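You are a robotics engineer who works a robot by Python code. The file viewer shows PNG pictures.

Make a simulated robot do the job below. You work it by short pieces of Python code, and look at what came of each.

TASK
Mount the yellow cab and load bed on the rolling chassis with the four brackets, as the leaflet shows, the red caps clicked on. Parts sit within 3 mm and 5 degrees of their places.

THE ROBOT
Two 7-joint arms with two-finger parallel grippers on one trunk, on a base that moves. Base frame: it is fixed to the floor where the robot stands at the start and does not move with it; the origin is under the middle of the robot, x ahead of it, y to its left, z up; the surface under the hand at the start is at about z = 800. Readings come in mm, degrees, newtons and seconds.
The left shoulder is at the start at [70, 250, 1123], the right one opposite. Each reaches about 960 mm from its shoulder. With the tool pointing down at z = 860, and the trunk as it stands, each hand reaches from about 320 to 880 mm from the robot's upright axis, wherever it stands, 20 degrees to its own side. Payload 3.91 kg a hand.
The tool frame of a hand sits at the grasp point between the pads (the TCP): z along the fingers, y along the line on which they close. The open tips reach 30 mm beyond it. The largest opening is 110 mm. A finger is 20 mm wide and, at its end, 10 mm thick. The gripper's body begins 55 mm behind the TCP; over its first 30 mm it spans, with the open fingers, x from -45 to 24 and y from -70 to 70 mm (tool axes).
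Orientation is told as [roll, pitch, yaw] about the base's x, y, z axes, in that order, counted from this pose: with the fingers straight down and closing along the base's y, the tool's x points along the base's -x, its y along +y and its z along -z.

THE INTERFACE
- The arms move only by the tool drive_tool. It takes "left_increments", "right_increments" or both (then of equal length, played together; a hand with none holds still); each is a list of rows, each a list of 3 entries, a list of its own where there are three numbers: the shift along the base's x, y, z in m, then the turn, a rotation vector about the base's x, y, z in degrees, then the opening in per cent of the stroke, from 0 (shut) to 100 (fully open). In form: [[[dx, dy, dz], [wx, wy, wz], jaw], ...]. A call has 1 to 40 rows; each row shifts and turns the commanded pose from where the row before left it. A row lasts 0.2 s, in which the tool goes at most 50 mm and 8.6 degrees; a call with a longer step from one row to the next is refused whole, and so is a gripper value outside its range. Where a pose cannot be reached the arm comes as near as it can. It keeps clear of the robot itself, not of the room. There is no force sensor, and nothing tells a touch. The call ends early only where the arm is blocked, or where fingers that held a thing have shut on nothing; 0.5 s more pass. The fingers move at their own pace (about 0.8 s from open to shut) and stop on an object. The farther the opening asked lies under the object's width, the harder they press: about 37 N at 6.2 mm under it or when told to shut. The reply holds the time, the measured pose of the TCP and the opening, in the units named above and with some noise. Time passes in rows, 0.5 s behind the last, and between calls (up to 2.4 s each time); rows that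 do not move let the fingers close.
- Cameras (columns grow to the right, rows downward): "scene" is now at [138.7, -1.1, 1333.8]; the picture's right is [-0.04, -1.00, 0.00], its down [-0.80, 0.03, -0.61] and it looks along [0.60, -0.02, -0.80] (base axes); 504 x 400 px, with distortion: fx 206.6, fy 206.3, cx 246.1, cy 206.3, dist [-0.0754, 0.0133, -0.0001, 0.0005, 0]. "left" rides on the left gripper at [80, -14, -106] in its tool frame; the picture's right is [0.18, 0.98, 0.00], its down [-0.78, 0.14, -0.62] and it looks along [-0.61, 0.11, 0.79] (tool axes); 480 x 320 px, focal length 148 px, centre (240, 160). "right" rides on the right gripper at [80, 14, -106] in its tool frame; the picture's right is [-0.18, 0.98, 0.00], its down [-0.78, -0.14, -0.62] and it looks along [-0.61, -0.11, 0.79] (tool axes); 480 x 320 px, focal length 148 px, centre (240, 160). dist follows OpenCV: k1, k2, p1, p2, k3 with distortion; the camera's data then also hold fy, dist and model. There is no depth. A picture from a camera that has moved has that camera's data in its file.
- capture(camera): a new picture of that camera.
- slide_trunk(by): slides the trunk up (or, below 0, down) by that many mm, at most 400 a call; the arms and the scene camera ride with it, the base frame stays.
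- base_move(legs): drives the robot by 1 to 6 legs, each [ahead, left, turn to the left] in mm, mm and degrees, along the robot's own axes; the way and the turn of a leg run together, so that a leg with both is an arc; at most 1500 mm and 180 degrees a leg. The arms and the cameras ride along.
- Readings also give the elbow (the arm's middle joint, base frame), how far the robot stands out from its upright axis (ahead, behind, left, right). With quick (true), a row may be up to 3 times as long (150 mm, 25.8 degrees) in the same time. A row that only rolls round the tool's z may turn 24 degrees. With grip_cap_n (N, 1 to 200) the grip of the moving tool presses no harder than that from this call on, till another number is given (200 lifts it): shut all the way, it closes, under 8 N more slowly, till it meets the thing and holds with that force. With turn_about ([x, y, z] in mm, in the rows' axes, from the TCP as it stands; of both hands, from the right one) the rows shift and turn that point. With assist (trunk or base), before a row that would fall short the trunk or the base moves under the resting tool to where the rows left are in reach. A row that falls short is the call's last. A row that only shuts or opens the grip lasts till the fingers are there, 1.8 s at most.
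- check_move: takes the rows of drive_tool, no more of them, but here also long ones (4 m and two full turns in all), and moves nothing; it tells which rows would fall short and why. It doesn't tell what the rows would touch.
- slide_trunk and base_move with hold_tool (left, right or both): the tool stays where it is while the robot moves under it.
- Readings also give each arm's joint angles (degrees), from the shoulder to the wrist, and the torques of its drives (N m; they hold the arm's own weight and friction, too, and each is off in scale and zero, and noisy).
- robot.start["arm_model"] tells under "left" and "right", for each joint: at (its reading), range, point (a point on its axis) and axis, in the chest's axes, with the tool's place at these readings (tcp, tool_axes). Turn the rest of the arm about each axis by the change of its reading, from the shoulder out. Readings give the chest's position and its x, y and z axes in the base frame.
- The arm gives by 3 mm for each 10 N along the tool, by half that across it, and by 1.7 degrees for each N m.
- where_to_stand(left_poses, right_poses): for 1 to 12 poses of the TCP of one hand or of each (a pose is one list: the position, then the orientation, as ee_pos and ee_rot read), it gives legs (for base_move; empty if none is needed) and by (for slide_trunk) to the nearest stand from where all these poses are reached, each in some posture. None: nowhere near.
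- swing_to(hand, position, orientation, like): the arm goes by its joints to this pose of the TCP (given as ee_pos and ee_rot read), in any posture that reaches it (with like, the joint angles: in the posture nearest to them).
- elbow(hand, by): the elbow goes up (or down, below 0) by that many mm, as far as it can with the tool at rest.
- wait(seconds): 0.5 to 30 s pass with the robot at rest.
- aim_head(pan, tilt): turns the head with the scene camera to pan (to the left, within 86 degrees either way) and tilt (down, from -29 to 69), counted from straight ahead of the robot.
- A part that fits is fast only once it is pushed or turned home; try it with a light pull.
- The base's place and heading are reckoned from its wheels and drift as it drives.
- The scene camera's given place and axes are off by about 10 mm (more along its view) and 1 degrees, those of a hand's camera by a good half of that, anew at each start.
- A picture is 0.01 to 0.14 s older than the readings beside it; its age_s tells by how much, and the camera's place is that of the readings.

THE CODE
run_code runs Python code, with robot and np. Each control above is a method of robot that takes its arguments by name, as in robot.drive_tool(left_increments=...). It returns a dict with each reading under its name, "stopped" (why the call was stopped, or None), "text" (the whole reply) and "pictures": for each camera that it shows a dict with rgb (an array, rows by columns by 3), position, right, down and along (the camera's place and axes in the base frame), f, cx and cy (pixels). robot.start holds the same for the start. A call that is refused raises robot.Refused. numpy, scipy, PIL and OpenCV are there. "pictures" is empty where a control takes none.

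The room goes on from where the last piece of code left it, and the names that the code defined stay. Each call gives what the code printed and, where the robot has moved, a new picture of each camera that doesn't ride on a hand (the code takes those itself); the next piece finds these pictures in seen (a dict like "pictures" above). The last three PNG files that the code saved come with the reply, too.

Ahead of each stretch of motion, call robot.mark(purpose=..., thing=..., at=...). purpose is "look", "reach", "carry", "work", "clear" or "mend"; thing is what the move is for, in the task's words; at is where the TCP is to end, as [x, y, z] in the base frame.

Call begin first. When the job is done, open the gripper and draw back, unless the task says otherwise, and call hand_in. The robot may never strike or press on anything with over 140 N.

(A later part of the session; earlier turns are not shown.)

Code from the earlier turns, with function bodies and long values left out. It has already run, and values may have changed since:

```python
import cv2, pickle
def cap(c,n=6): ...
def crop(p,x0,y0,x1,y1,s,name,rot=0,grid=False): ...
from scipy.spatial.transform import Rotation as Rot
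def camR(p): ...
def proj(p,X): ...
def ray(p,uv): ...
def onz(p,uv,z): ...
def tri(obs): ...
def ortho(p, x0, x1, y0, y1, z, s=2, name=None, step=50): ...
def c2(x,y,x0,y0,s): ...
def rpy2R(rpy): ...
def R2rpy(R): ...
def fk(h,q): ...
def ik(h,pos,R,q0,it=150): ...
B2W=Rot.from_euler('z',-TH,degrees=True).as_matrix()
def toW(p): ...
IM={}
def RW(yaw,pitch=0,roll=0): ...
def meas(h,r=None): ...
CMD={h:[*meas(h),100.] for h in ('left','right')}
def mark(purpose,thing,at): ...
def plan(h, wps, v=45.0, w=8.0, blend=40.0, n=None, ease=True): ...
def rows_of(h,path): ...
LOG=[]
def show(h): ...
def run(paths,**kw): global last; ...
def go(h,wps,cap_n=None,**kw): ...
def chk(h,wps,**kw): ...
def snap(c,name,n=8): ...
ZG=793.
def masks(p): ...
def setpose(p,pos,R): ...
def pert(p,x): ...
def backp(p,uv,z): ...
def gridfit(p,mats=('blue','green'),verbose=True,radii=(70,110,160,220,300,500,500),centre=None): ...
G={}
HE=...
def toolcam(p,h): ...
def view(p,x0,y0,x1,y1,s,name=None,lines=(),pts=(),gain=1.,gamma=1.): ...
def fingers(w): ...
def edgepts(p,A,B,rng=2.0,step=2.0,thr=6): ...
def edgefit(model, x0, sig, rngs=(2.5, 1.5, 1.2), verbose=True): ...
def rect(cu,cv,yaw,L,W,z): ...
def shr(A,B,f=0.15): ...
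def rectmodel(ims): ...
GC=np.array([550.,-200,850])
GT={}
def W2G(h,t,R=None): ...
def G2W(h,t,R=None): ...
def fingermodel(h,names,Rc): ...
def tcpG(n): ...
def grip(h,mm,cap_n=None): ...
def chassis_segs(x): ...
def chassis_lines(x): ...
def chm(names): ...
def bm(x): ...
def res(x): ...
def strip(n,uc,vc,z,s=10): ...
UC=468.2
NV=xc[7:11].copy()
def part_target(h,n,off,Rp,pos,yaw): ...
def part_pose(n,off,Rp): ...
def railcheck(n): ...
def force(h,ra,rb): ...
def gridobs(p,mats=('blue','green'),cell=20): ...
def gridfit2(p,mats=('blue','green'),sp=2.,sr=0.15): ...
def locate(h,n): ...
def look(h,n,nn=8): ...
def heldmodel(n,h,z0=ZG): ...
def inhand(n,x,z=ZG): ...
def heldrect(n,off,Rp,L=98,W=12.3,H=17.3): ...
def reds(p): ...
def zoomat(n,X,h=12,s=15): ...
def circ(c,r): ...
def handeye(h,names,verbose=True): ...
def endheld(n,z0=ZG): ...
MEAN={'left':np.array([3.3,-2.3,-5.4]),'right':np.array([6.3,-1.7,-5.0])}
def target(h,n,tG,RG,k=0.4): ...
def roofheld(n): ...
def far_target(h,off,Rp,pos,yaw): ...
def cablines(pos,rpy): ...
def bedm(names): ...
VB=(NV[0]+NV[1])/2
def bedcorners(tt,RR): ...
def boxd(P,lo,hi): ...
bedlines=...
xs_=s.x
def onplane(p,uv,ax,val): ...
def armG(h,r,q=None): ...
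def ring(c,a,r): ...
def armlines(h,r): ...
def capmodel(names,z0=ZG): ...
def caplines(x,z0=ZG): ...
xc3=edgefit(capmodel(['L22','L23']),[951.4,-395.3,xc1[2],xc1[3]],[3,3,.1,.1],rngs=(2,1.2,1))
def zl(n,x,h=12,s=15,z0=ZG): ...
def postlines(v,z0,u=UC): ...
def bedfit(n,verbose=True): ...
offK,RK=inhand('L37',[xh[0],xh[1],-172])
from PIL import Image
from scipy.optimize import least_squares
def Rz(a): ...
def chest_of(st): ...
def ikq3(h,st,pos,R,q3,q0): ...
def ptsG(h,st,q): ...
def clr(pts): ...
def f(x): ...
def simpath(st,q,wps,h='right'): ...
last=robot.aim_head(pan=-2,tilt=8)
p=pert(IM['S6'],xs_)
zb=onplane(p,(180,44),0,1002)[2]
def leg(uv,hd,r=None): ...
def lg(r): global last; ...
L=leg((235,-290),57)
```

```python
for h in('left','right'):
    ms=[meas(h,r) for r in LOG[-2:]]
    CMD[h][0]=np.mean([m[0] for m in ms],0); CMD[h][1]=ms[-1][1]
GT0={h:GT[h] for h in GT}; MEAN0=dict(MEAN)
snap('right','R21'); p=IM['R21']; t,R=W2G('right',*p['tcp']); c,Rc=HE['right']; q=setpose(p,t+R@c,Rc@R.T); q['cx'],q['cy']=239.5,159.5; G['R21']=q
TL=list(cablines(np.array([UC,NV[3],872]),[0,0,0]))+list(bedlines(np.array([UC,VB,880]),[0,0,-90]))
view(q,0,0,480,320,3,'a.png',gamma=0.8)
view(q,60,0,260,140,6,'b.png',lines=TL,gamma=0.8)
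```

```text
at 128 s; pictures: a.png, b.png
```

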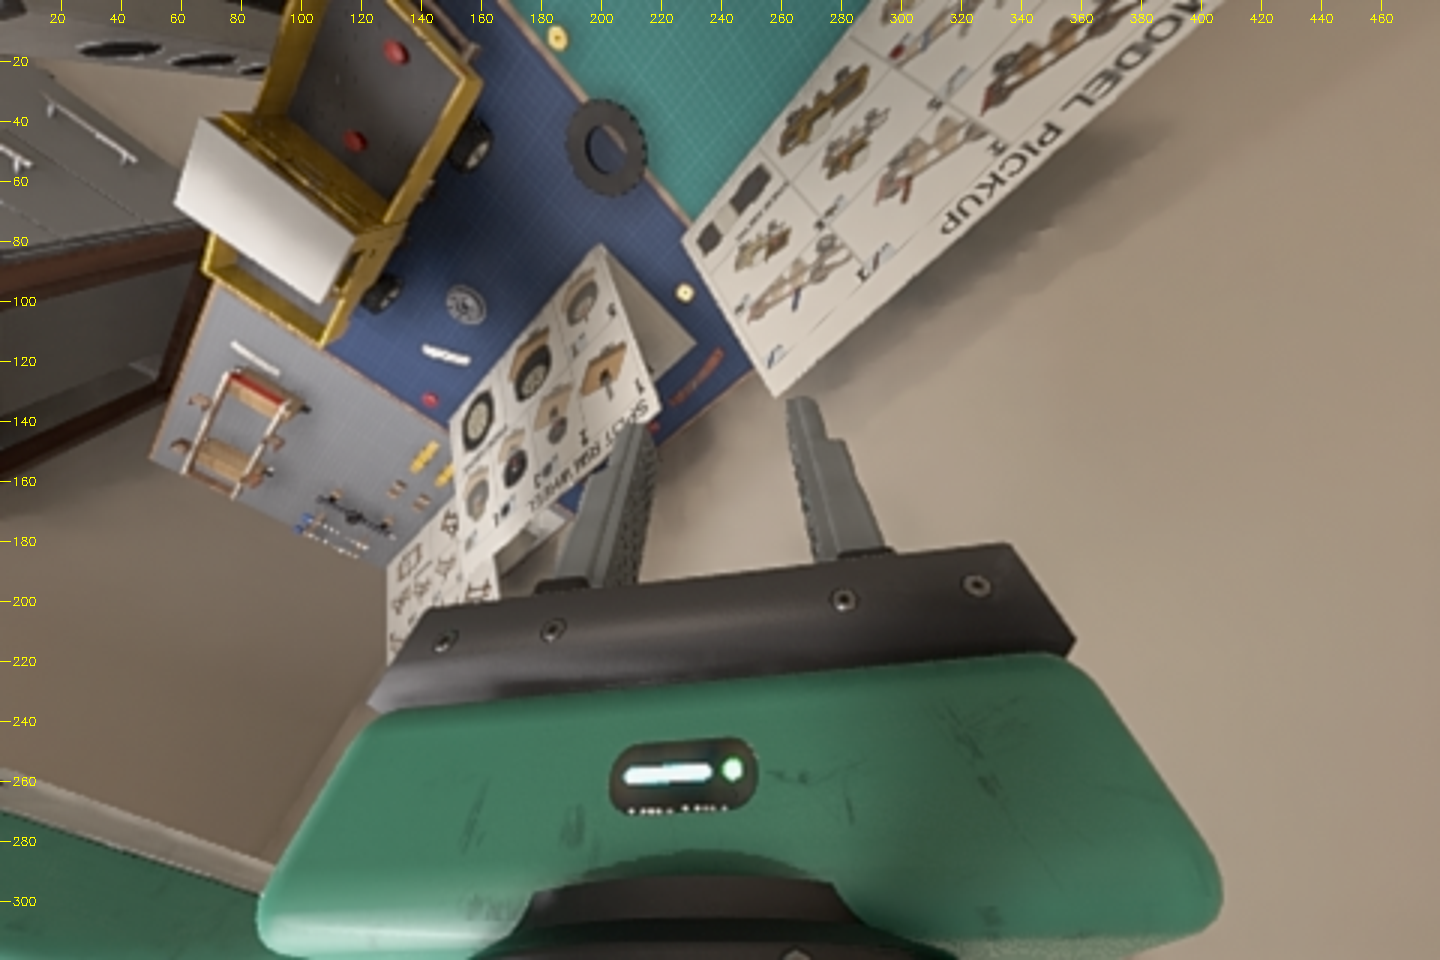

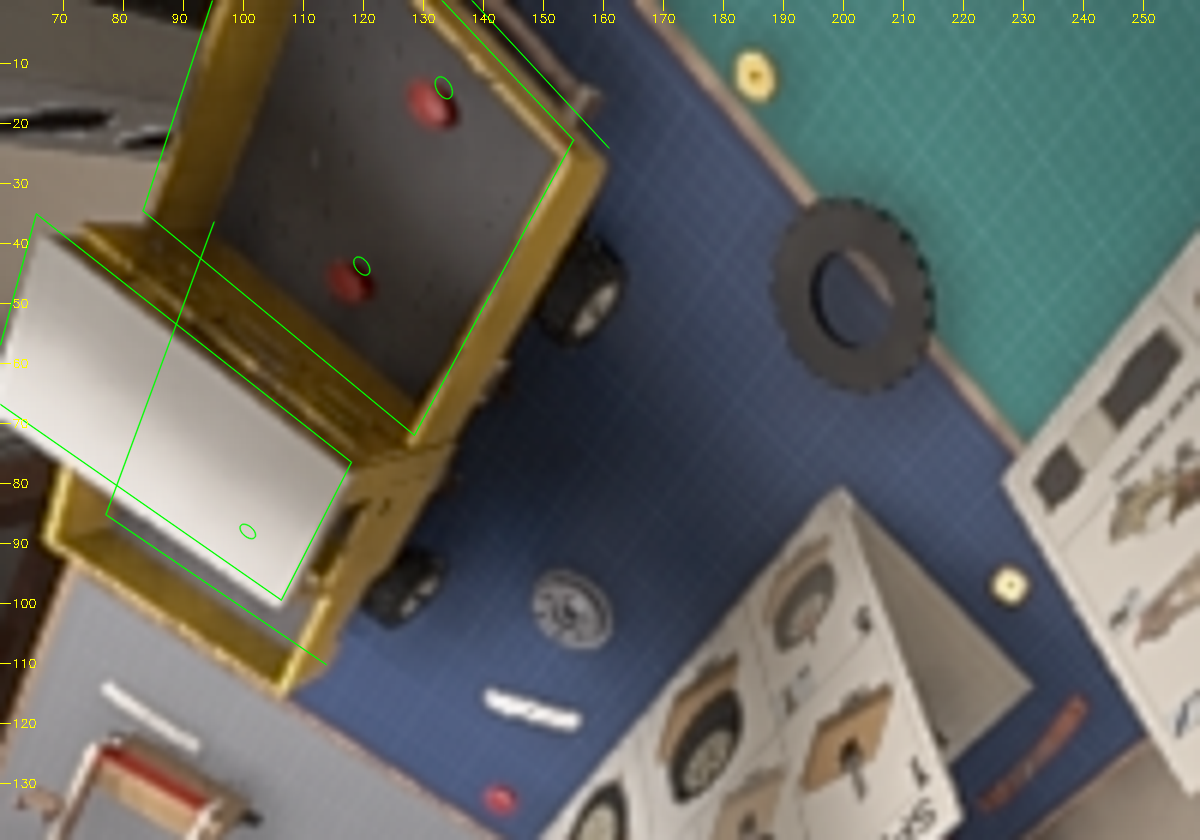

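```python
cl=cablines(np.array([UC,NV[3],872]),[0,0,0]); bl=bedlines(np.array([UC,VB,880]),[0,0,-90])
for L_ in list(cl)+list(bl):
    if len(L_)<8: print(np.round(np.array(L_),1).tolist())
# landmarks from L42
p=G['L42']
print('nut',onz(p,(266.3,152),ZG+6),'bolt',onz(p,(331.5,195.7),ZG+25))
view(p,250,130,350,220,8,'a.png')
view(G['R21'],50,25,130,120,10,'b.png')
view(G['R21'],190,70,270,160,10,'c.png')
```

```text
[[402.9, -454.0, 973.1], [533.5, -454.0, 973.1], [533.5, -355.0, 973.1], [402.9, -355.0, 973.1], [402.9, -454.0, 973.1]]
[[403.7, -562.3, 872.0], [532.7, -562.3, 872.0]]
[[403.7, -562.3, 872.0], [403.7, -354.8, 872.0]]
[[404.2, -173.9, 920.0], [404.2, -349.8, 920.0], [532.2, -349.8, 920.0], [532.2, -173.9, 920.0], [404.2, -173.9, 920.0]]
[[404.2, -173.9, 880.0], [532.2, -173.9, 880.0]]
nut [ 553.15 -106.12  799.  ] bolt [ 815.97 -176.77  818.  ]
at 128 s; pictures: a.png, b.png, c.png
```

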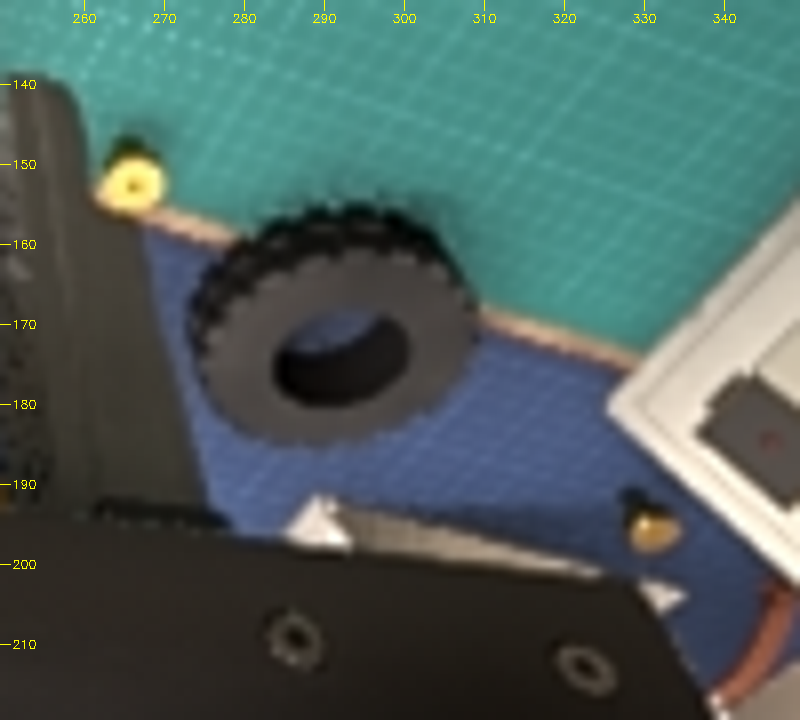

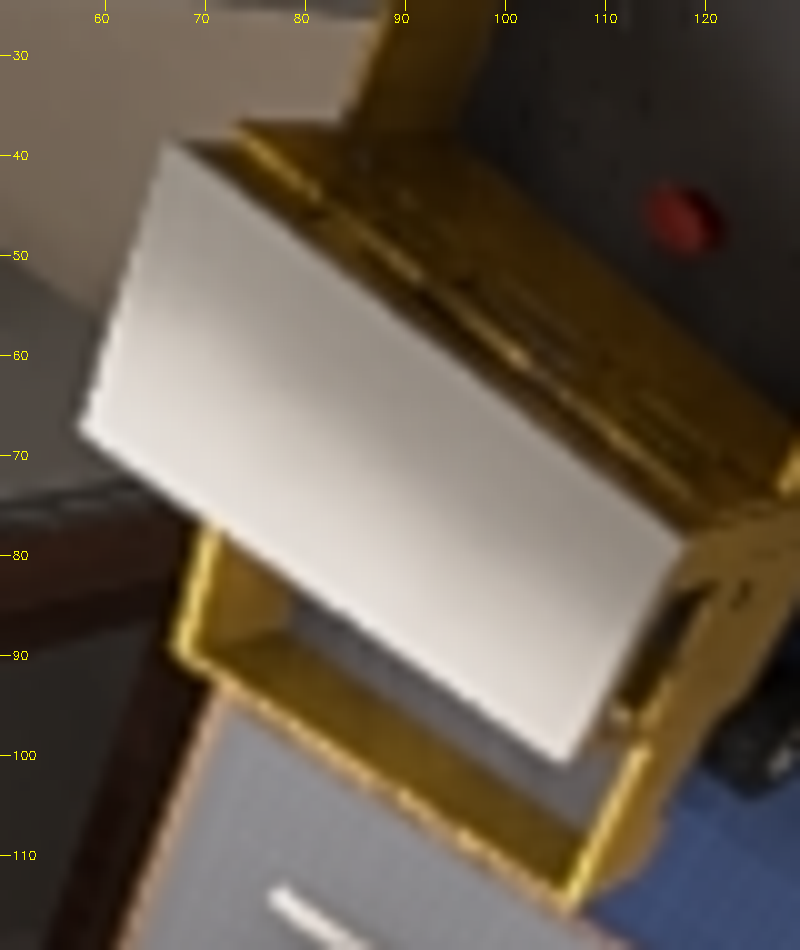

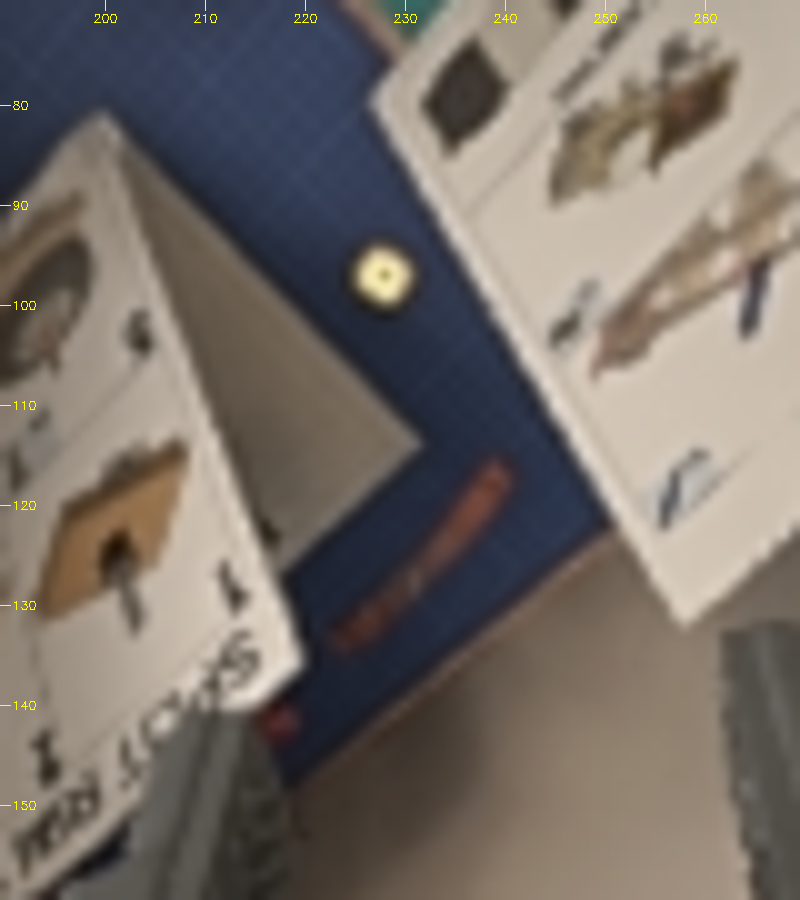

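```python
b1=onz(G['L42'],(266.1,152.7),822); b2=onz(G['L42'],(331.5,195.7),822)
LM=[((402.9,-355,973.1),(66.2,38.3)),((533.5,-355,973.1),(117.8,78.8)),((533.5,-454,973.1),(105.8,101.0)),((402.9,-454,973.1),(57.3,67.5)),
    ((468.2,-311.8,897),(117.2,46.4)),((468.2,-211.9,897),(130.8,16.6)),((949.1,-393.4,802),(217.2,141.6)),(b1,(185.3,12.1)),(b2,(227.8,96.9))]
def ptfit(q,LM,sp=(12,12,3),sr=(0.3,0.3,1.5)):
    X=np.array([a for a,b in LM],float); U=np.array([b for a,b in LM],float)
    s=least_squares(lambda x:np.r_[((proj(pert(q,x),X)-U)/0.4).ravel(),x[:3]/sp,x[3:]/sr],np.zeros(6),loss='soft_l1')
    print('ptfit',s.x,'res',(proj(pert(q,s.x),X)-U).round(1).tolist()); return pert(q,s.x)
q1=ptfit(q,LM); G['R21']=q1; print(tcpG('R21')[0],R2rpy(tcpG('R21')[1]))
q2=gridfit2(q1,sp=3,sr=0.3); G['R21']=q2; print(tcpG('R21')[0],R2rpy(tcpG('R21')[1]),'meas',CMD['right'][0],R2rpy(CMD['right'][1]))
X=np.array([a for a,b in LM],float); U=np.array([b for a,b in LM],float); print((proj(q2,X)-U).round(1).tolist())
```

```text
ptfit [-5.59  8.7  -0.99  0.03  0.1   0.65] res [[-0.1, -0.4], [0.2, 0.2], [0.2, 0.4], [0.0, -0.2], [-0.0, 0.2], [0.4, 0.4], [-0.4, 1.1], [-0.1, -1.9], [-0.4, -2.5]]
[ 780.88  -80.28 1372.9 ] [  0.27  -0.23 -32.19]
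gridfit n 24 med 0.25 d [ 1.05 -0.15  0.4  -0.05 -0.12 -0.24] sd [2.46 2.25 1.04 0.18 0.2  0.07]
[ 781.9   -80.81 1373.48] [  0.29  -0.35 -32.44] meas [ 780.3   -87.91 1380.1 ] [  0.3  -0.3 -32.8]
[[-0.5, -0.4], [-0.0, 0.1], [0.2, 0.3], [-0.1, -0.1], [-0.4, -0.0], [-0.1, 0.0], [-0.2, 0.7], [-0.7, -2.6], [-0.5, -3.1]]
at 128 s; pictures: none, as the robot has not moved
```

```python
def regt(h,n,dyaw):
    Rg=Rz(dyaw)@GT0[h][1]; t=G[n]['tcp'][0]; d=tcpG(n)[0]-(Rg@(t-GC)+GC); GT[h]=(d,Rg)
regt('right','R21',0.45)
MEAN['right']=W2G('right',[925,-400,1150.])-np.array([925,-400,1150.]); print(MEAN['right'])
RL=RW(-90,0,2.5)
tg=np.array([926,-393.4,1135.])-MEAN['right']; Rg=GT['right'][1].T@RL
print(chk('right',[(tg,Rg,58)]))
go('right',[(tg,Rg,58)],v=40)
print('elbow',B2W@np.array(last['right_elbow']))
look('right','R22'); view(G['R22'],0,0,480,320,3,'a.png',gamma=0.7,lines=caplines(xc3,ZG))
```

```text
[ 3.38  8.79 -5.82]
every row is in reach
None
right t 131.1 pos [ 922.41 -402.22 1138.  ] rpy [  2.4   0.2 -90.4] err [-0.2  -0.02 -2.82] w 57.9 
   q [92.0, 116.1, -109.7, 116.1, -101.1, 73.0, -30.3] tau [0.26, -1.43, 6.51, -1.62, -0.09, -0.07, 0.0] stopped None
elbow [ 708.28 -696.05 1433.4 ]
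gridfit n 62 med 0.2 d [ 1.33 -3.12 -0.42 -0.08  0.02 -0.15] sd [0.71 0.81 0.53 0.1  0.09 0.02]
R22 tcpG [ 926.87 -396.7  1131.9 ] [  2.4    0.11 -90.15]
at 131 s; pictures: scene, a.png
```

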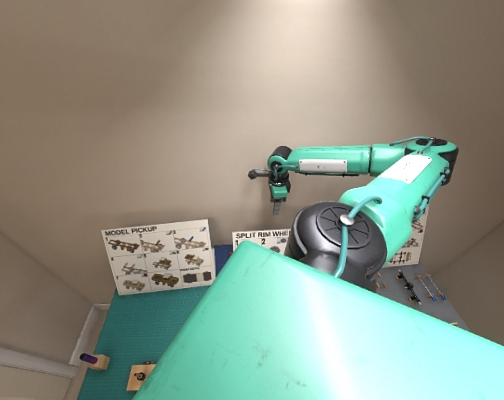

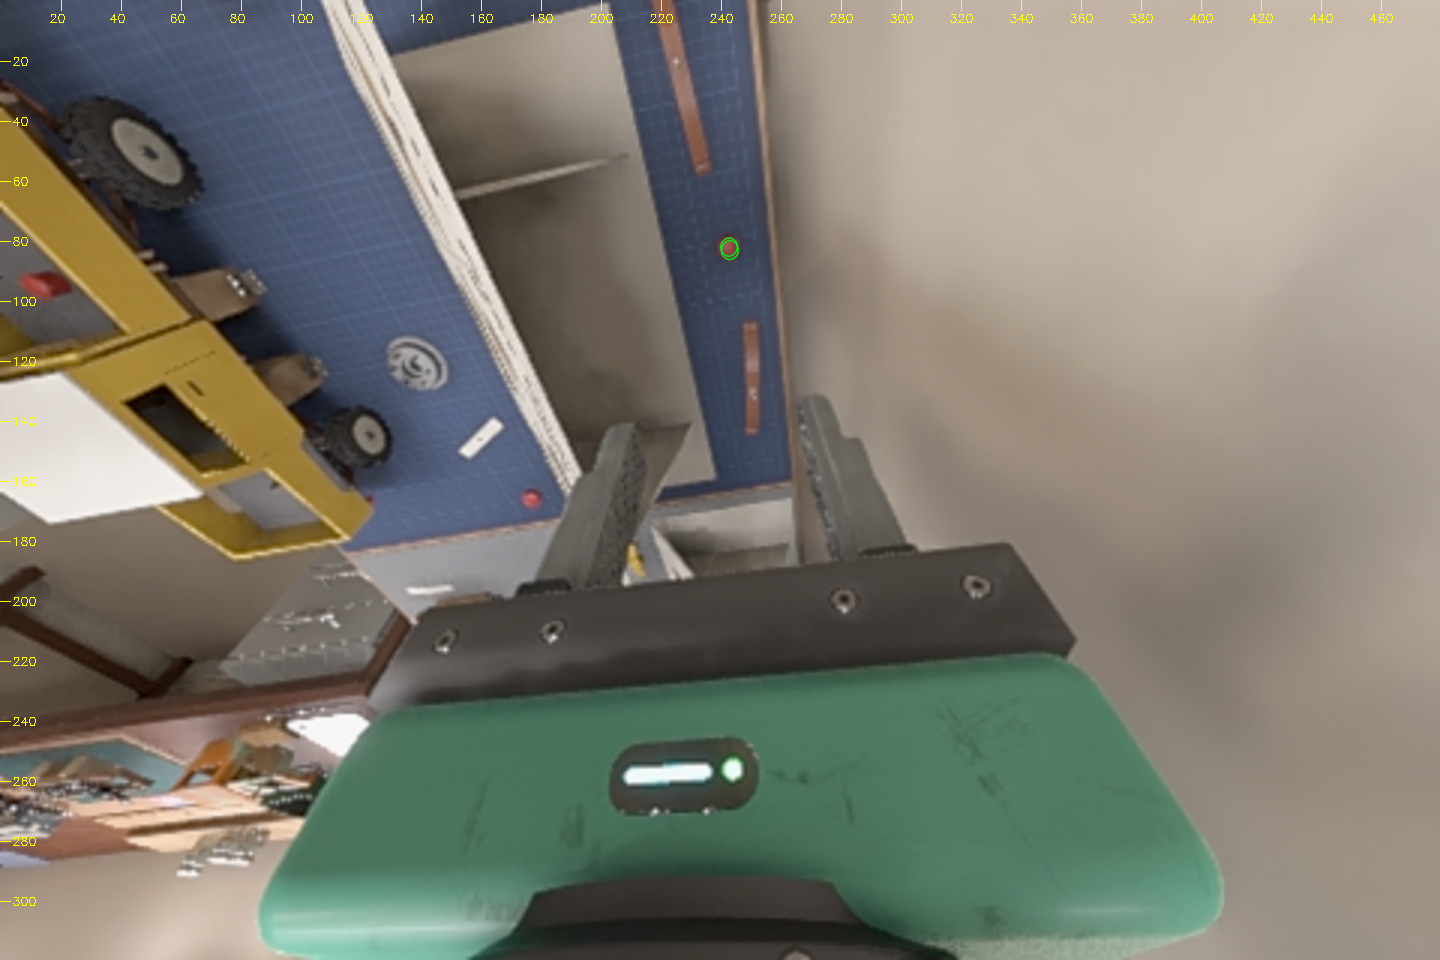

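```python
p=G['R22']; print(p['position'])
print('plate',[onz(p,ab,797).round(1) for ab in [(202.5,2),(222,90),(238,158)]])
print('table',[onz(p,ab,791).round(1) for ab in [(252.5,2),(259.5,90),(264.5,158)]])
print('spring1',[onz(p,ab,803).round(1) for ab in [(231.5,57),(236,56.5)]],'spring2',[onz(p,ab,803).round(1) for ab in [(247.5,106.5),(251.5,106.5)]])
print('gusset',onz(p,(208.5,51.3),797),onz(p,(229.5,140.3),797))
def mdl(x): 
    A=np.array([x[0],-250,x[2]]);B=np.array([x[1],-600,x[2]])
    return [(G['R22'],A+(B-A)*0.2,A+(B-A)*0.5),(G['R21'],A+(B-A)*0.15,A+(B-A)*0.9)]
# planes through camera and edge
def plane(p,a,b):
    n=np.cross(ray(p,a),ray(p,b)); n/=np.linalg.norm(n); return n,n@p['position']
n1,d1=plane(G['R22'],(119.5,0),(194,157)); n2,d2=plane(G['R21'],(220,136),(170,178))
for v in(-300,-400,-500): print('top edge',v,np.linalg.solve(np.array([n1[[0,2]],n2[[0,2]]]),[d1-n1[1]*v,d2-n2[1]*v]))
view(p,190,20,290,120,10,'a.png',gamma=0.6)
view(G['R21'],140,120,240,200,10,'b.png',lines=[[(843,-229,1060),(843,-650,1060)]])
pts,ax,tp,R=armG('right',last); print(pts,ax[5],tp)
snap('scene','S7'); view(IM['S7'],230,120,350,230,9,'c.png')
```

```text
[ 937.66 -310.87 1240.67]
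plate [array([ 891.5, -231.1,  797. ]), array([ 889.7, -402.3,  797. ]), array([ 890.6, -643.6,  797. ])]
table [array([ 994.4, -247.6,  791. ]), array([ 993.2, -422.8,  791. ]), array([ 989.8, -668.7,  791. ])]
spring1 [array([ 931.2, -332.9,  803. ]), array([ 942.2, -333.9,  803. ])] spring2 [array([ 952.7, -458.3,  803. ]), array([ 964.3, -460.5,  803. ])]
gusset [ 878.99 -312.44  797.  ] [ 875.73 -562.66  797.  ]
top edge -300 [ 851.17 1057.07]
top edge -400 [ 850.76 1053.69]
top edge -500 [ 850.35 1050.32]
[[ 430.02 -325.61 1438.  ]
 [ 493.72 -366.33 1437.83]
 [ 555.88 -468.86 1435.63]
 [ 717.37 -698.28 1424.39]
 [ 792.97 -611.75 1389.69]
 [ 918.77 -404.51 1322.43]
 [ 921.08 -404.27 1267.48]] [-0.86  0.51 -0.03] [ 926.91 -403.72 1132.6 ]
at 131 s; pictures: a.png, b.png, c.png
```

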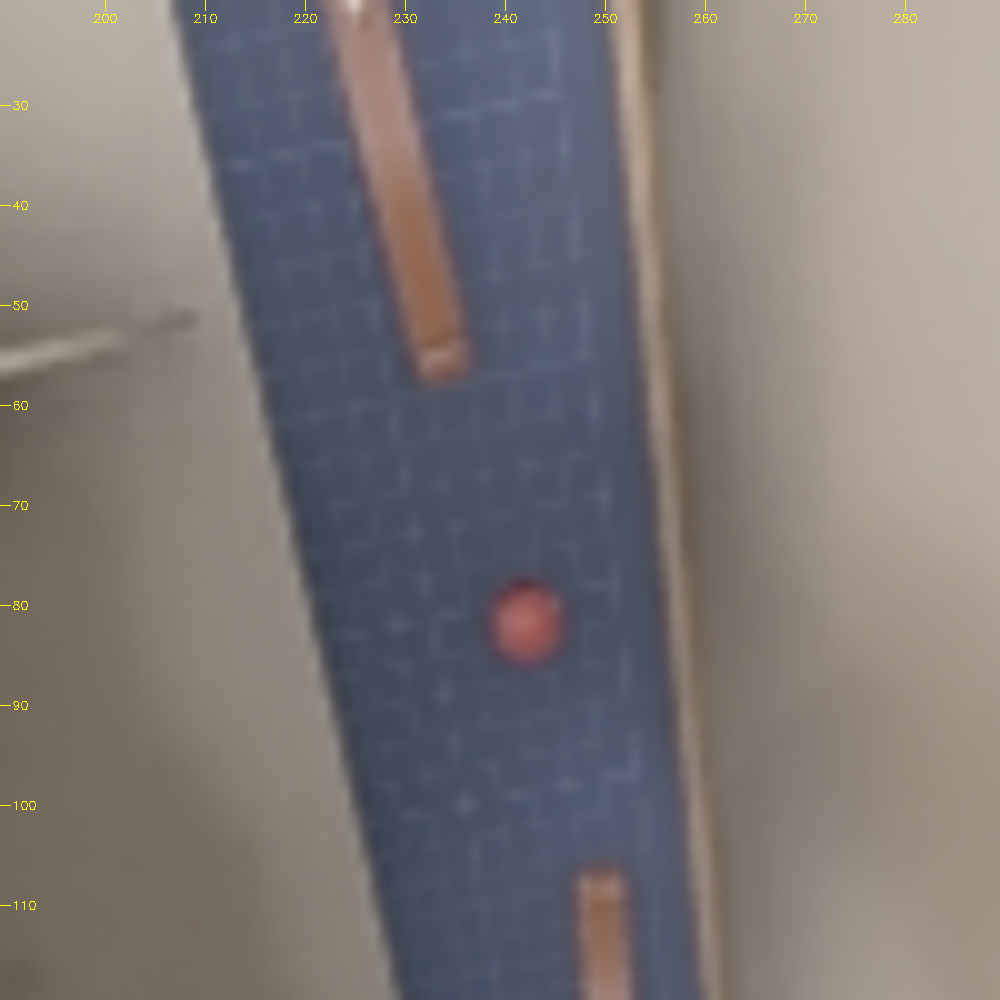

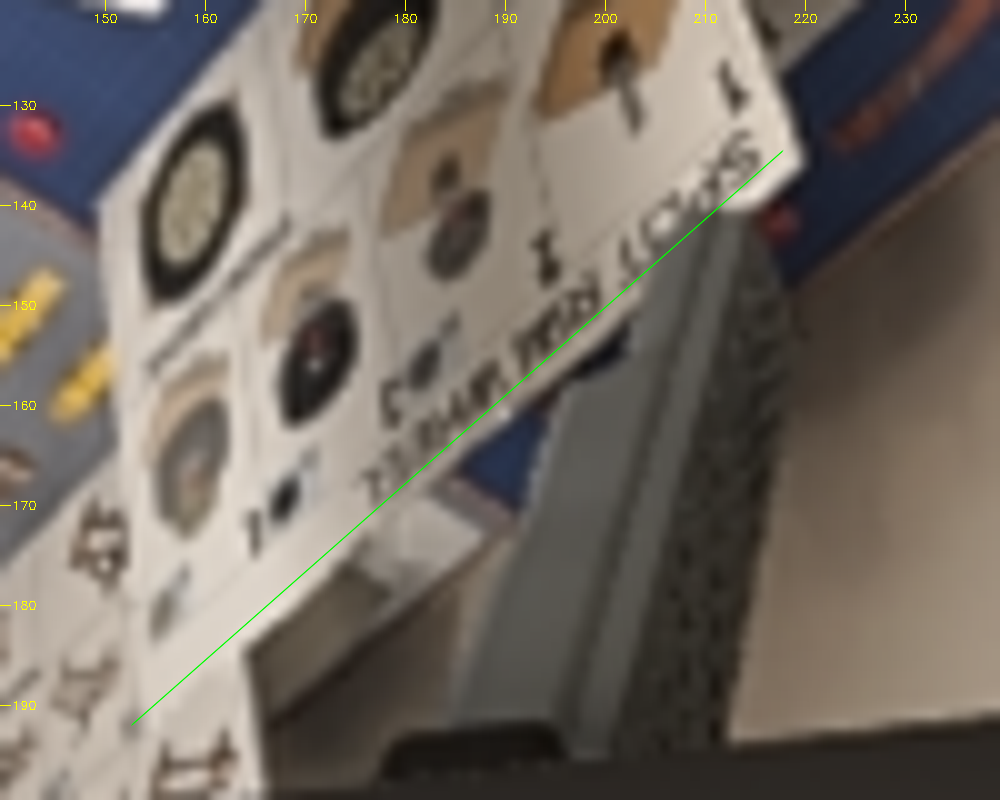

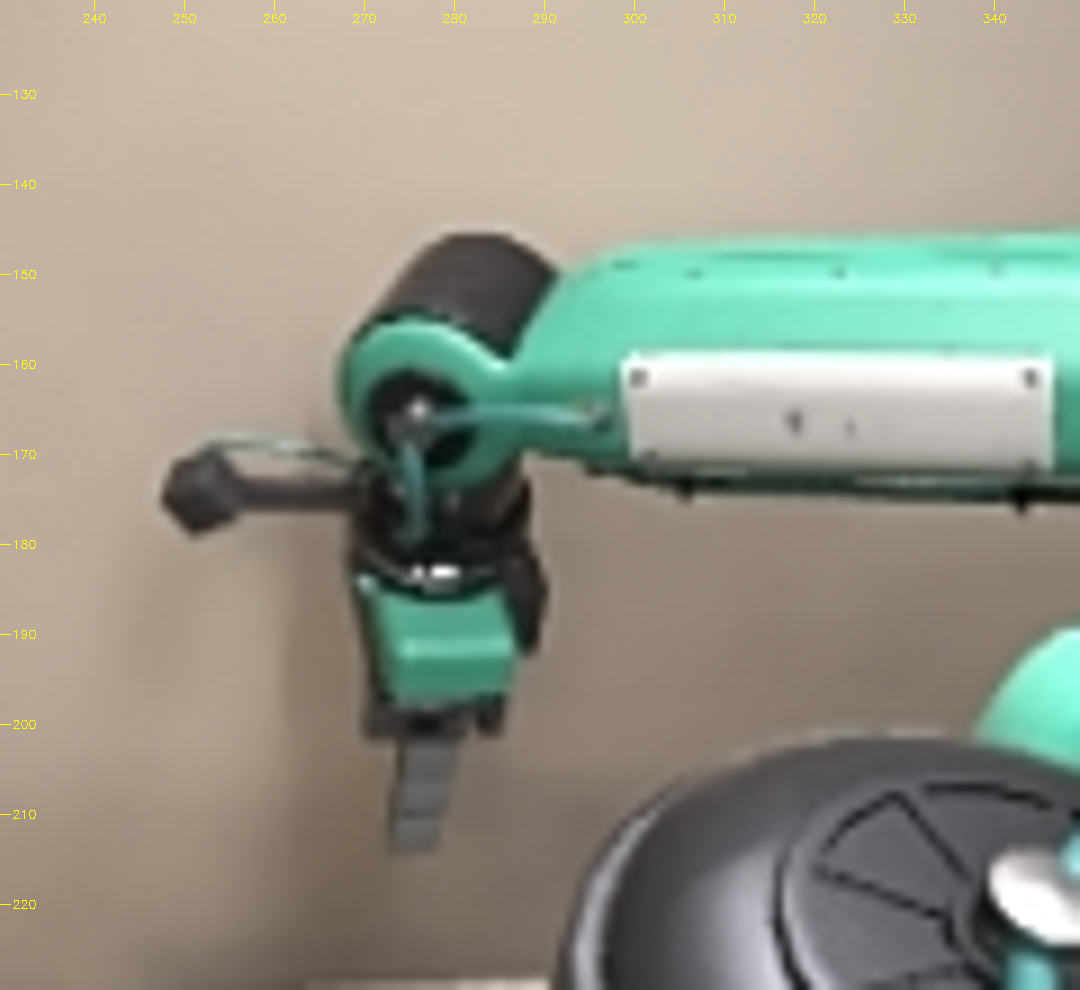

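```python
regt('right','R22',0.28); MEAN['right']=tcpG('R22')[0]-CMD['right'][0]; print(MEAN['right'])
RL=RW(-90,0,3.8)
tg,Rg=target('right','R22',[939.5,-393.2,897],RL)
def clr(pts):
    E,Wr=pts[3][[0,2]],pts[5][[0,2]]; e=np.array([851,1055.]); d=E-Wr; t=np.clip((e-Wr)@d/(d@d),0,1)
    return np.linalg.norm(Wr+t*d-e),np.degrees(np.arctan2(d[1],-d[0]))
go('right',[(tg+[-1,0,130],Rg,46),(tg,Rg,42)],v=26)
look('right','R23'); view(G['R23'],0,0,480,320,3,'a.png',gamma=0.7,lines=caplines(xc3,ZG))
pts,ax,tp,R=armG('right',last); pts=pts+tcpG('R23')[0]-tp; print('elbow',pts[3],'wrist',pts[5],ax[5],clr(pts),'chest',last['chest position'])
```

```text
[ 4.25  5.5  -8.92]
right t 134.0 pos [ 934.1  -401.14  906.  ] rpy [  4.2  -0.3 -90.5] err [-1.14 -2.45  0.08] w 42.8 
   q [70.7, 87.6, -132.0, 93.7, -107.3, 28.0, -13.0] tau [7.38, 7.53, 3.16, -2.59, -0.15, 0.01, 0.04] stopped None
gridfit n 39 med 0.1 d [ 0.58  0.51  0.68  0.03 -0.06  0.1 ] sd [0.59 0.39 0.24 0.1  0.15 0.05]
R23 tcpG [ 939.47 -395.07  900.53] [  4.28  -0.28 -90.17]
elbow [ 842.83 -553.2  1414.5 ] wrist [ 925.19 -394.58 1090.  ] [-0.97  0.23 -0.07] (np.float64(82.03340365566146), np.float64(75.75796108078225)) chest [307.3, -213.2, 1444.7]
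at 134 s; pictures: scene, a.png
```

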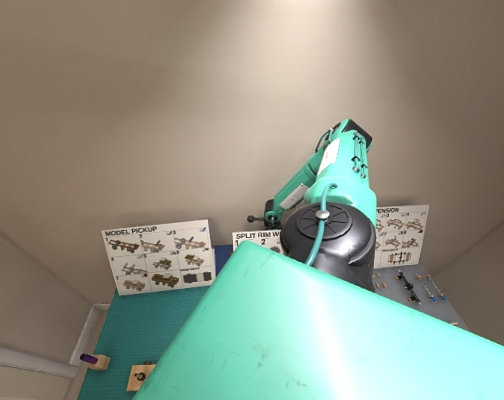

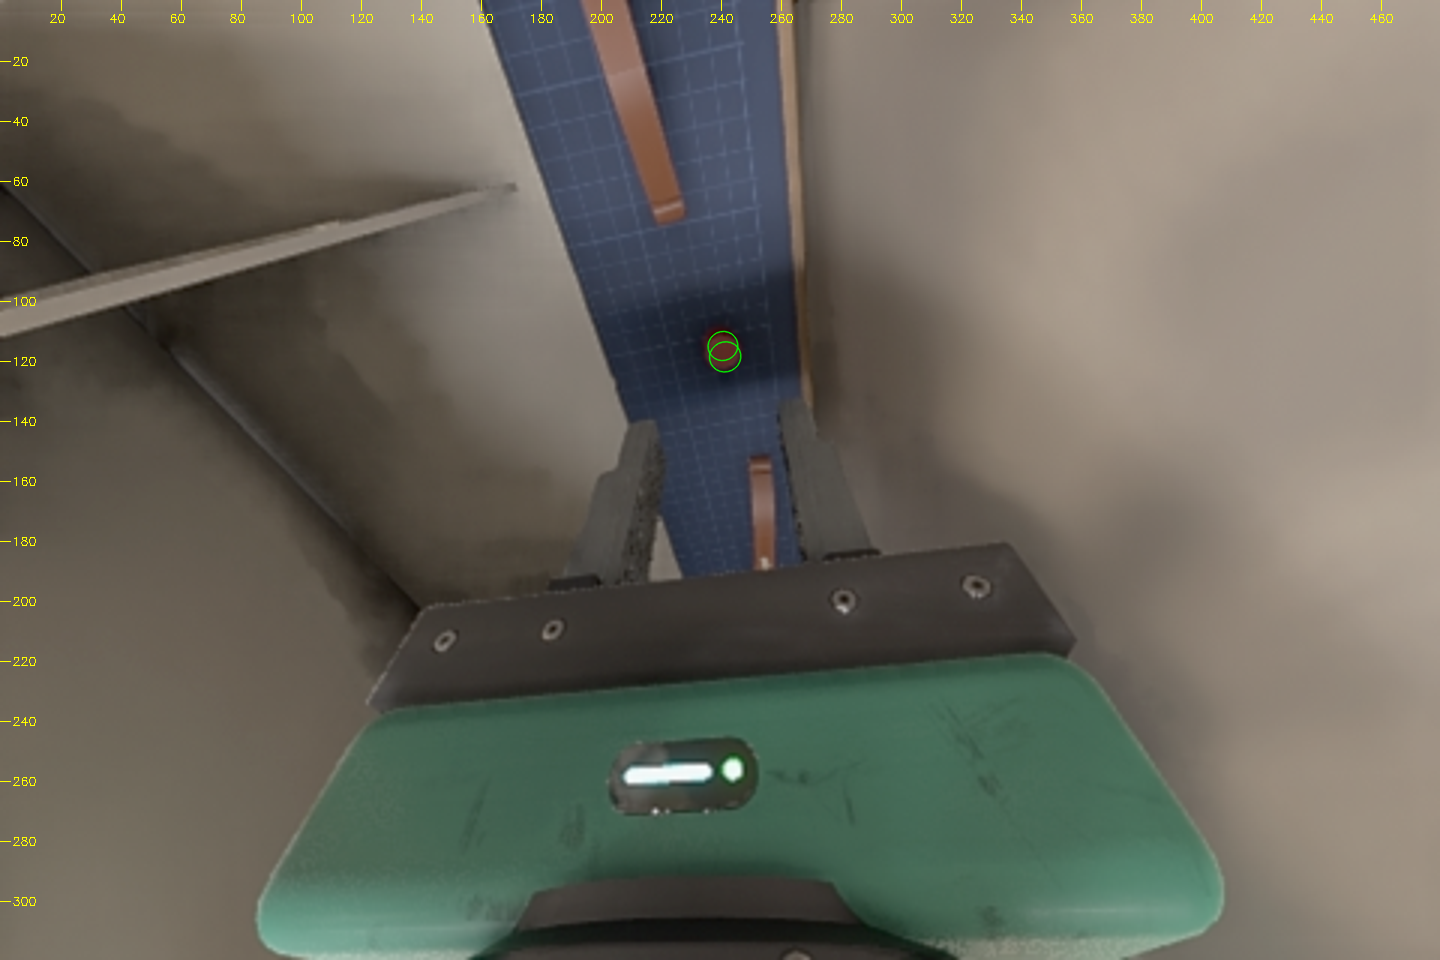

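```python
x=edgefit(capmodel(['R23']),[947.5,-391.5,7.45,13.8],[3,3,0.3,0.5],rngs=(2.5,1.5,1.2))
x2=edgefit(capmodel(['R22','R23']),x,[3,3,1,2],rngs=(1.5,1.2))
view(G['R23'],215,95,265,135,20,'a.png',gamma=0.45,lines=caplines(x,ZG))
```

```text
fit [ 948.38 -394.88    7.31    7.62] sd [0.15 0.37 0.24 1.51] n 28 med 0.53
fit [ 948.27 -393.88    7.27    9.15] sd [0.16 0.41 0.21 1.36] n 52 med 1.19
at 134 s; pictures: a.png
```

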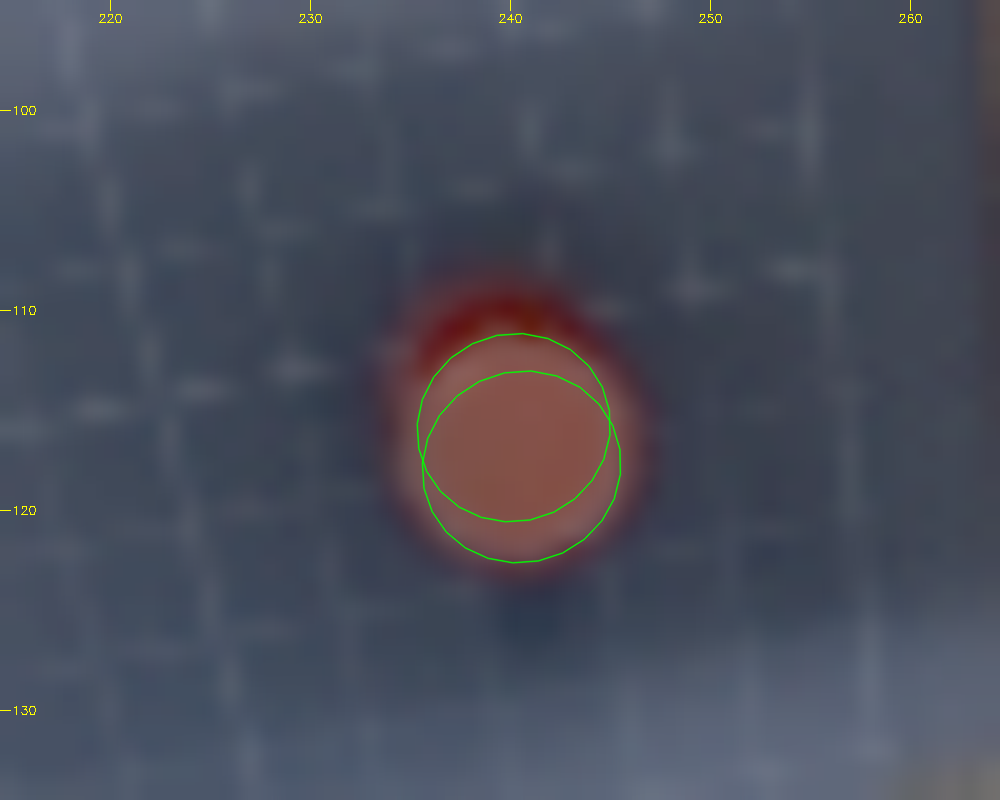

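```python
def prof(n,c,z):
    p=G[n]; img=p['rgb'].astype(np.float32); d=np.arange(-14,14.01,0.25); out=[]
    az=np.arctan2(p['position'][1]-c[1],p['position'][0]-c[0]); e=np.array([-np.sin(az),np.cos(az),0])
    X=np.array([c[0],c[1],z])+d[:,None]*e; U=proj(p,X).astype(np.float32)
    pr=cv2.remap(img,U[None,:,0],U[None,:,1],cv2.INTER_CUBIC)[0]
    print(n,'px/mm',np.linalg.norm(U[0]-U[-1])/28); print(np.round(pr[::4].T).astype(int))
    for ch in (0,):
        r=pr[:,ch]; top=np.median(r[44:68]); 
        for gm in (1,2.2):
            rr=r**gm; tp=top**gm; l=np.interp((rr[4]+tp)/2,np.maximum.accumulate(rr[4:50]),d[4:50]); h=np.interp((rr[-5]+tp)/2,np.maximum.accumulate(rr[-5:-50:-1]),d[-5:-50:-1]); print('  width',h-l,'centre',(h+l)/2)
np.set_printoptions(linewidth=200)
prof('R23',(948.3,-392),803); prof('R22',(948.3,-392),803)
t37,R37=tcpG('L37'); c2p=t37+R37@offK; print(c2p)
prof('L36',c2p,803); prof('L22',c2p,803); prof('L23',c2p,803)
prof('L23',(948.3,-392),800);prof('R22',(655,-627),800)
a=[view(G['R23'],225,100,255,130,14)]
for n in('L36','L23'):
    u=proj(G[n],c2p+[0,0,7]).astype(int); a.append(view(G[n],u[0]-15,u[1]-15,u[0]+15,u[1]+15,14,lines=caplines([c2p[0],c2p[1],7.45,13.8],ZG)))
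Image.fromarray(np.hstack(a)).save('a.png')
```

```text
R23 px/mm 0.69449794
[[11  9  8 10 13 23 38 53 59 60 60 61 61 60 59 58 57 56 55 54 52 45 34 22 12  9 10 10 11]
 [13 12 10  8  7 10 16 22 22 20 19 20 20 20 20 20 20 20 20 20 22 22 18 12  9 10 12 13 14]
 [20 18 16 15 13 14 16 20 18 15 15 15 16 16 15 15 16 16 16 16 19 21 20 15 14 17 19 20 21]]
  width 16.22857617374055 centre -0.13445660446988272
  width 14.961908023265472 centre -0.23126692711495922
R22 px/mm 0.380797
[[ 30  31  35  38  47  57  66  80  88  97 107 113 119 125 128 128 127 123 116 111 104  91  75  61  47  41  37  32  32]
 [ 34  33  32  31  31  33  35  36  37  39  43  47  50  55  57  58  57  55  52  51  50  46  40  34  30  30  31  33  35]
 [ 49  48  45  44  42  42  41  40  39  40  42  44  47  51  53  54  53  52  51  51  52  50  46  43  41  42  44  46  48]]
  width 14.806507728900161 centre 0.3249959750302609
  width 12.021491576976628 centre 0.7094478392146515
[552.88 242.95 793.  ]
L36 px/mm 0.7928618
[[ 73  72  72  70  68  71  83  98 115 127 143 163 167 161 152 146 144 141 138 132 125 120 107  91  79  70  58  51  48]
 [127 124 122 121 118 118 119 115  97  71  61  71  74  67  58  52  50  49  46  41  37  36  32  39  59  81  87  88  87]
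 [117 114 113 111 109 110 111 106  89  64  55  65  69  62  52  46  43  41  38  33  29  28  25  32  54  75  82  82  81]]
  width 14.401547447958423 centre 1.0471262149197065
  width 12.926890560138835 centre 0.820588000879301
L22 px/mm 0.9793712
[[ 36  36  35  35  44  67  96 121 146 167 169 168 168 165 163 161 161 160 152 138 106  74  53  39  37  39  35  35  37]
 [ 73  72  71  68  68  65  57  51  57  70  69  65  62  59  56  54  54  52  50  48  41  48  62  71  77  80  77  77  80]
 [ 68  67  65  63  63  61  52  44  49  63  61  56  53  51  49  46  46  44  42  40  33  41  56  66  71  75  71  70  72]]
  width 13.945944221941996 centre -0.8084790223203395
  width 12.610841214016723 centre -0.7100417109849491
L23 px/mm 1.1503773
[[ 40  39  37  36  46  73  96 131 161 189 195 192 187 181 181 178 177 173 168 148 106  77  55  39  41  41  38  40  42]
 [ 80  79  77  74  76  75  51  47  57  79  81  76  70  63  63  60  60  56  54  48  34  51  68  74  81  83  80  83  87]
 [ 75  73  71  69  71  70  45  40  49  69  71  66  62  55  55  52  51  47  45  39  26  45  64  70  77  78  74  77  80]]
  width 13.373695087992305 centre -0.796796445614687
  width 12.261649747896676 centre -0.7698573337887216
L23 px/mm 0.5996338
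[[ 63  64  64  66  69  70  68  61  55  57  62  64  65  65  66  65  65  69  73  72  74  80  83  78  71  67  67  73  83]
 [ 73  73  73  73  72  66  55  37  22  15  15  15  15  15  15  13  13  16  20  25  34  49  62  70  71  70  71  74  80]
 [100 100 100  98  95  85  71  49  31  21  18  16  15  15  15  14  13  17  22  30  43  63  80  92  95  95  93  91  89]]
  width 24.63720105378917 centre 0.6813994731054152
  width 24.635722000113688 centre 0.6821389999431569
R22 px/mm 0.28162897
[[ 83  90  96 103 115 125 136 148 162 171 177 183 187 188 184 176 167 154 140 125 114 105  98  87  78  69  63  58  55]
 [ 50  48  45  43  44  46  52  59  68  74  79  84  88  90  89  87  82  75  68  61  59  59  60  61  61  60  59  60  61]
 [ 67  62  57  53  50  51  55  60  67  73  77  82  87  89  89  88  85  80  74  71  72  74  79  83  85  85  86  88  90]]
  width 13.277344699146923 centre -1.31446288071194
  width 11.287872440003326 centre -1.5547583608144584
at 134 s; pictures: a.png
```

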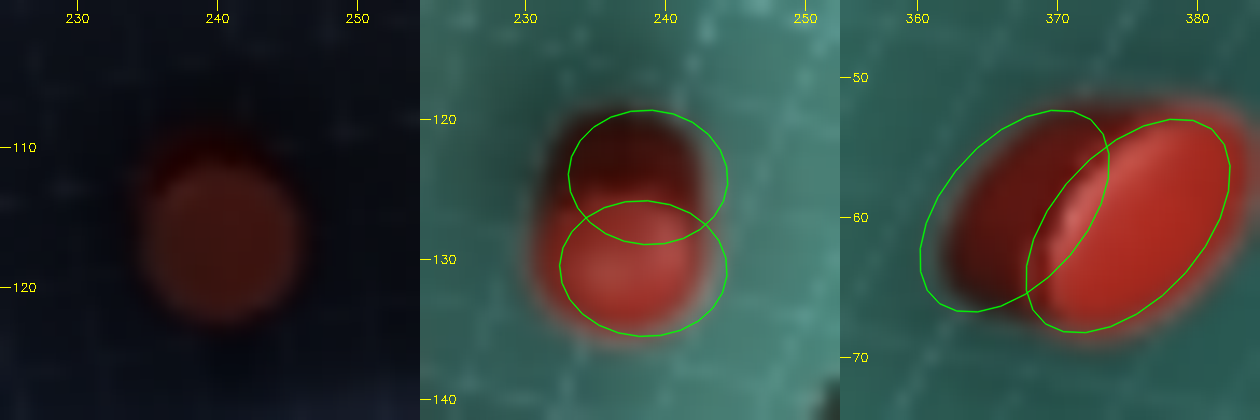

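```python
cp=onz(G['R23'],(240.2,116.9),806.8); print(cp, onz(G['R22'],(242.2,82.0),806.8))
regt('right','R23',0.33); MEAN['right']=np.array([4.2,4.2,-6.5])
RL=RW(-90,0,4.0); tip=np.array([943.3,cp[1],797.2])
tg,Rg=target('right','R23',tip-RL[:,2]*30,RL,k=0.5)
Rg=(Rot.from_matrix([Rg,CMD['right'][1]]).mean()).as_matrix()
mark('reach','third red cap behind the leaflet',tg)
go('right',[(tg+[0,0,12],Rg,38)],v=13) if False else None
pa=plan('right',[(tg,Rg,38)],v=10)
run({'right':pa})
look('right','R24'); view(G['R24'],140,70,340,220,6,'a.png',gamma=0.55,lines=caplines([cp[0],cp[1],7.45,13.8],ZG))
pts,ax,tp,R=armG('right',last); pts=pts+tcpG('R24')[0]-tp; print('elbow',pts[3],'wrist',pts[5],ax[5],clr(pts)); t,R=tcpG('R24'); print('tip',t+R[:,2]*30)
```

```text
[ 948.05 -390.69  806.8 ] [ 947.83 -390.91  806.8 ]
right t 136.0 pos [ 936.02 -394.1   831.9 ] rpy [  3.9   0.  -90.5] err [-0.98  0.5  -1.17] w 39.6 
   q [51.3, 77.0, -121.3, 82.2, -103.6, 19.2, -11.9] tau [8.66, 11.28, 1.4, -2.26, -0.03, -0.28, -0.01] stopped None
gridfit n 53 med 0.1 d [-0.36 -2.55  0.11  0.05 -0.02  0.03] sd [0.36 0.38 0.15 0.15 0.14 0.06]
R24 tcpG [ 941.09 -390.49  826.47] [  3.94   0.04 -90.19]
elbow [ 859.28 -502.74 1362.56] wrist [ 927.85 -391.14 1016.01] [-0.97  0.22 -0.07] (np.float64(67.82206265544812), np.float64(78.80767192252067))
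tip [ 943.16 -390.48  796.54]
at 136 s; pictures: scene, a.png
```

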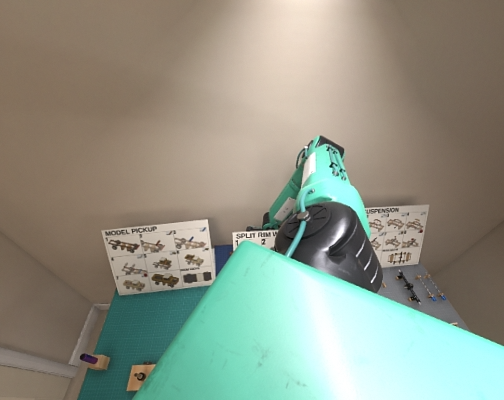

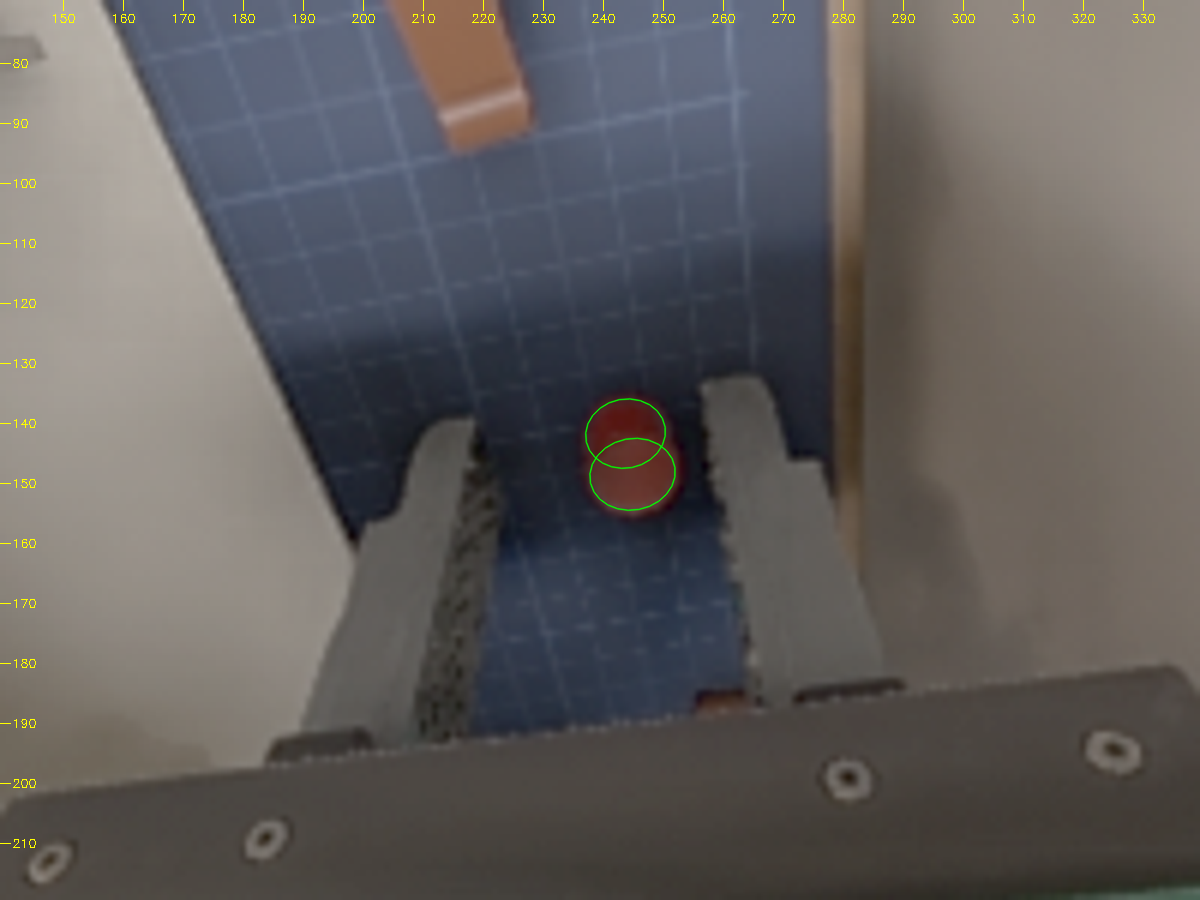

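```python
xk=edgefit(capmodel(['R24']),[cp[0],cp[1],7.45,13.8],[2,2,0.2,0.2],rngs=(1.5,1.2))
grip('right',0,cap_n=200)
look('right','R25'); view(G['R25'],200,120,280,180,14,'a.png',gamma=0.55)
```

```text
fit [ 948.29 -390.93    7.83   13.92] sd [0.1  0.13 0.09 0.23] n 28 med 0.33
right t 136.8 pos [ 934.93 -395.05  832.6 ] rpy [  3.6   0.1 -90. ] err [-2.07 -0.45 -0.47] w 14.4 
   q [51.4, 76.9, -121.4, 82.1, -103.0, 19.3, -13.0] tau [9.08, 13.45, 0.88, -4.45, -0.19, -0.22, -0.02] stopped None
gridfit n 52 med 0.1 d [-0.04 -1.06 -1.15  0.02 -0.05  0.04] sd [0.38 0.35 0.14 0.14 0.15 0.05]
R25 tcpG [ 940.42 -390.02  825.95] [  3.67   0.11 -89.67]
at 137 s; pictures: scene, a.png
```

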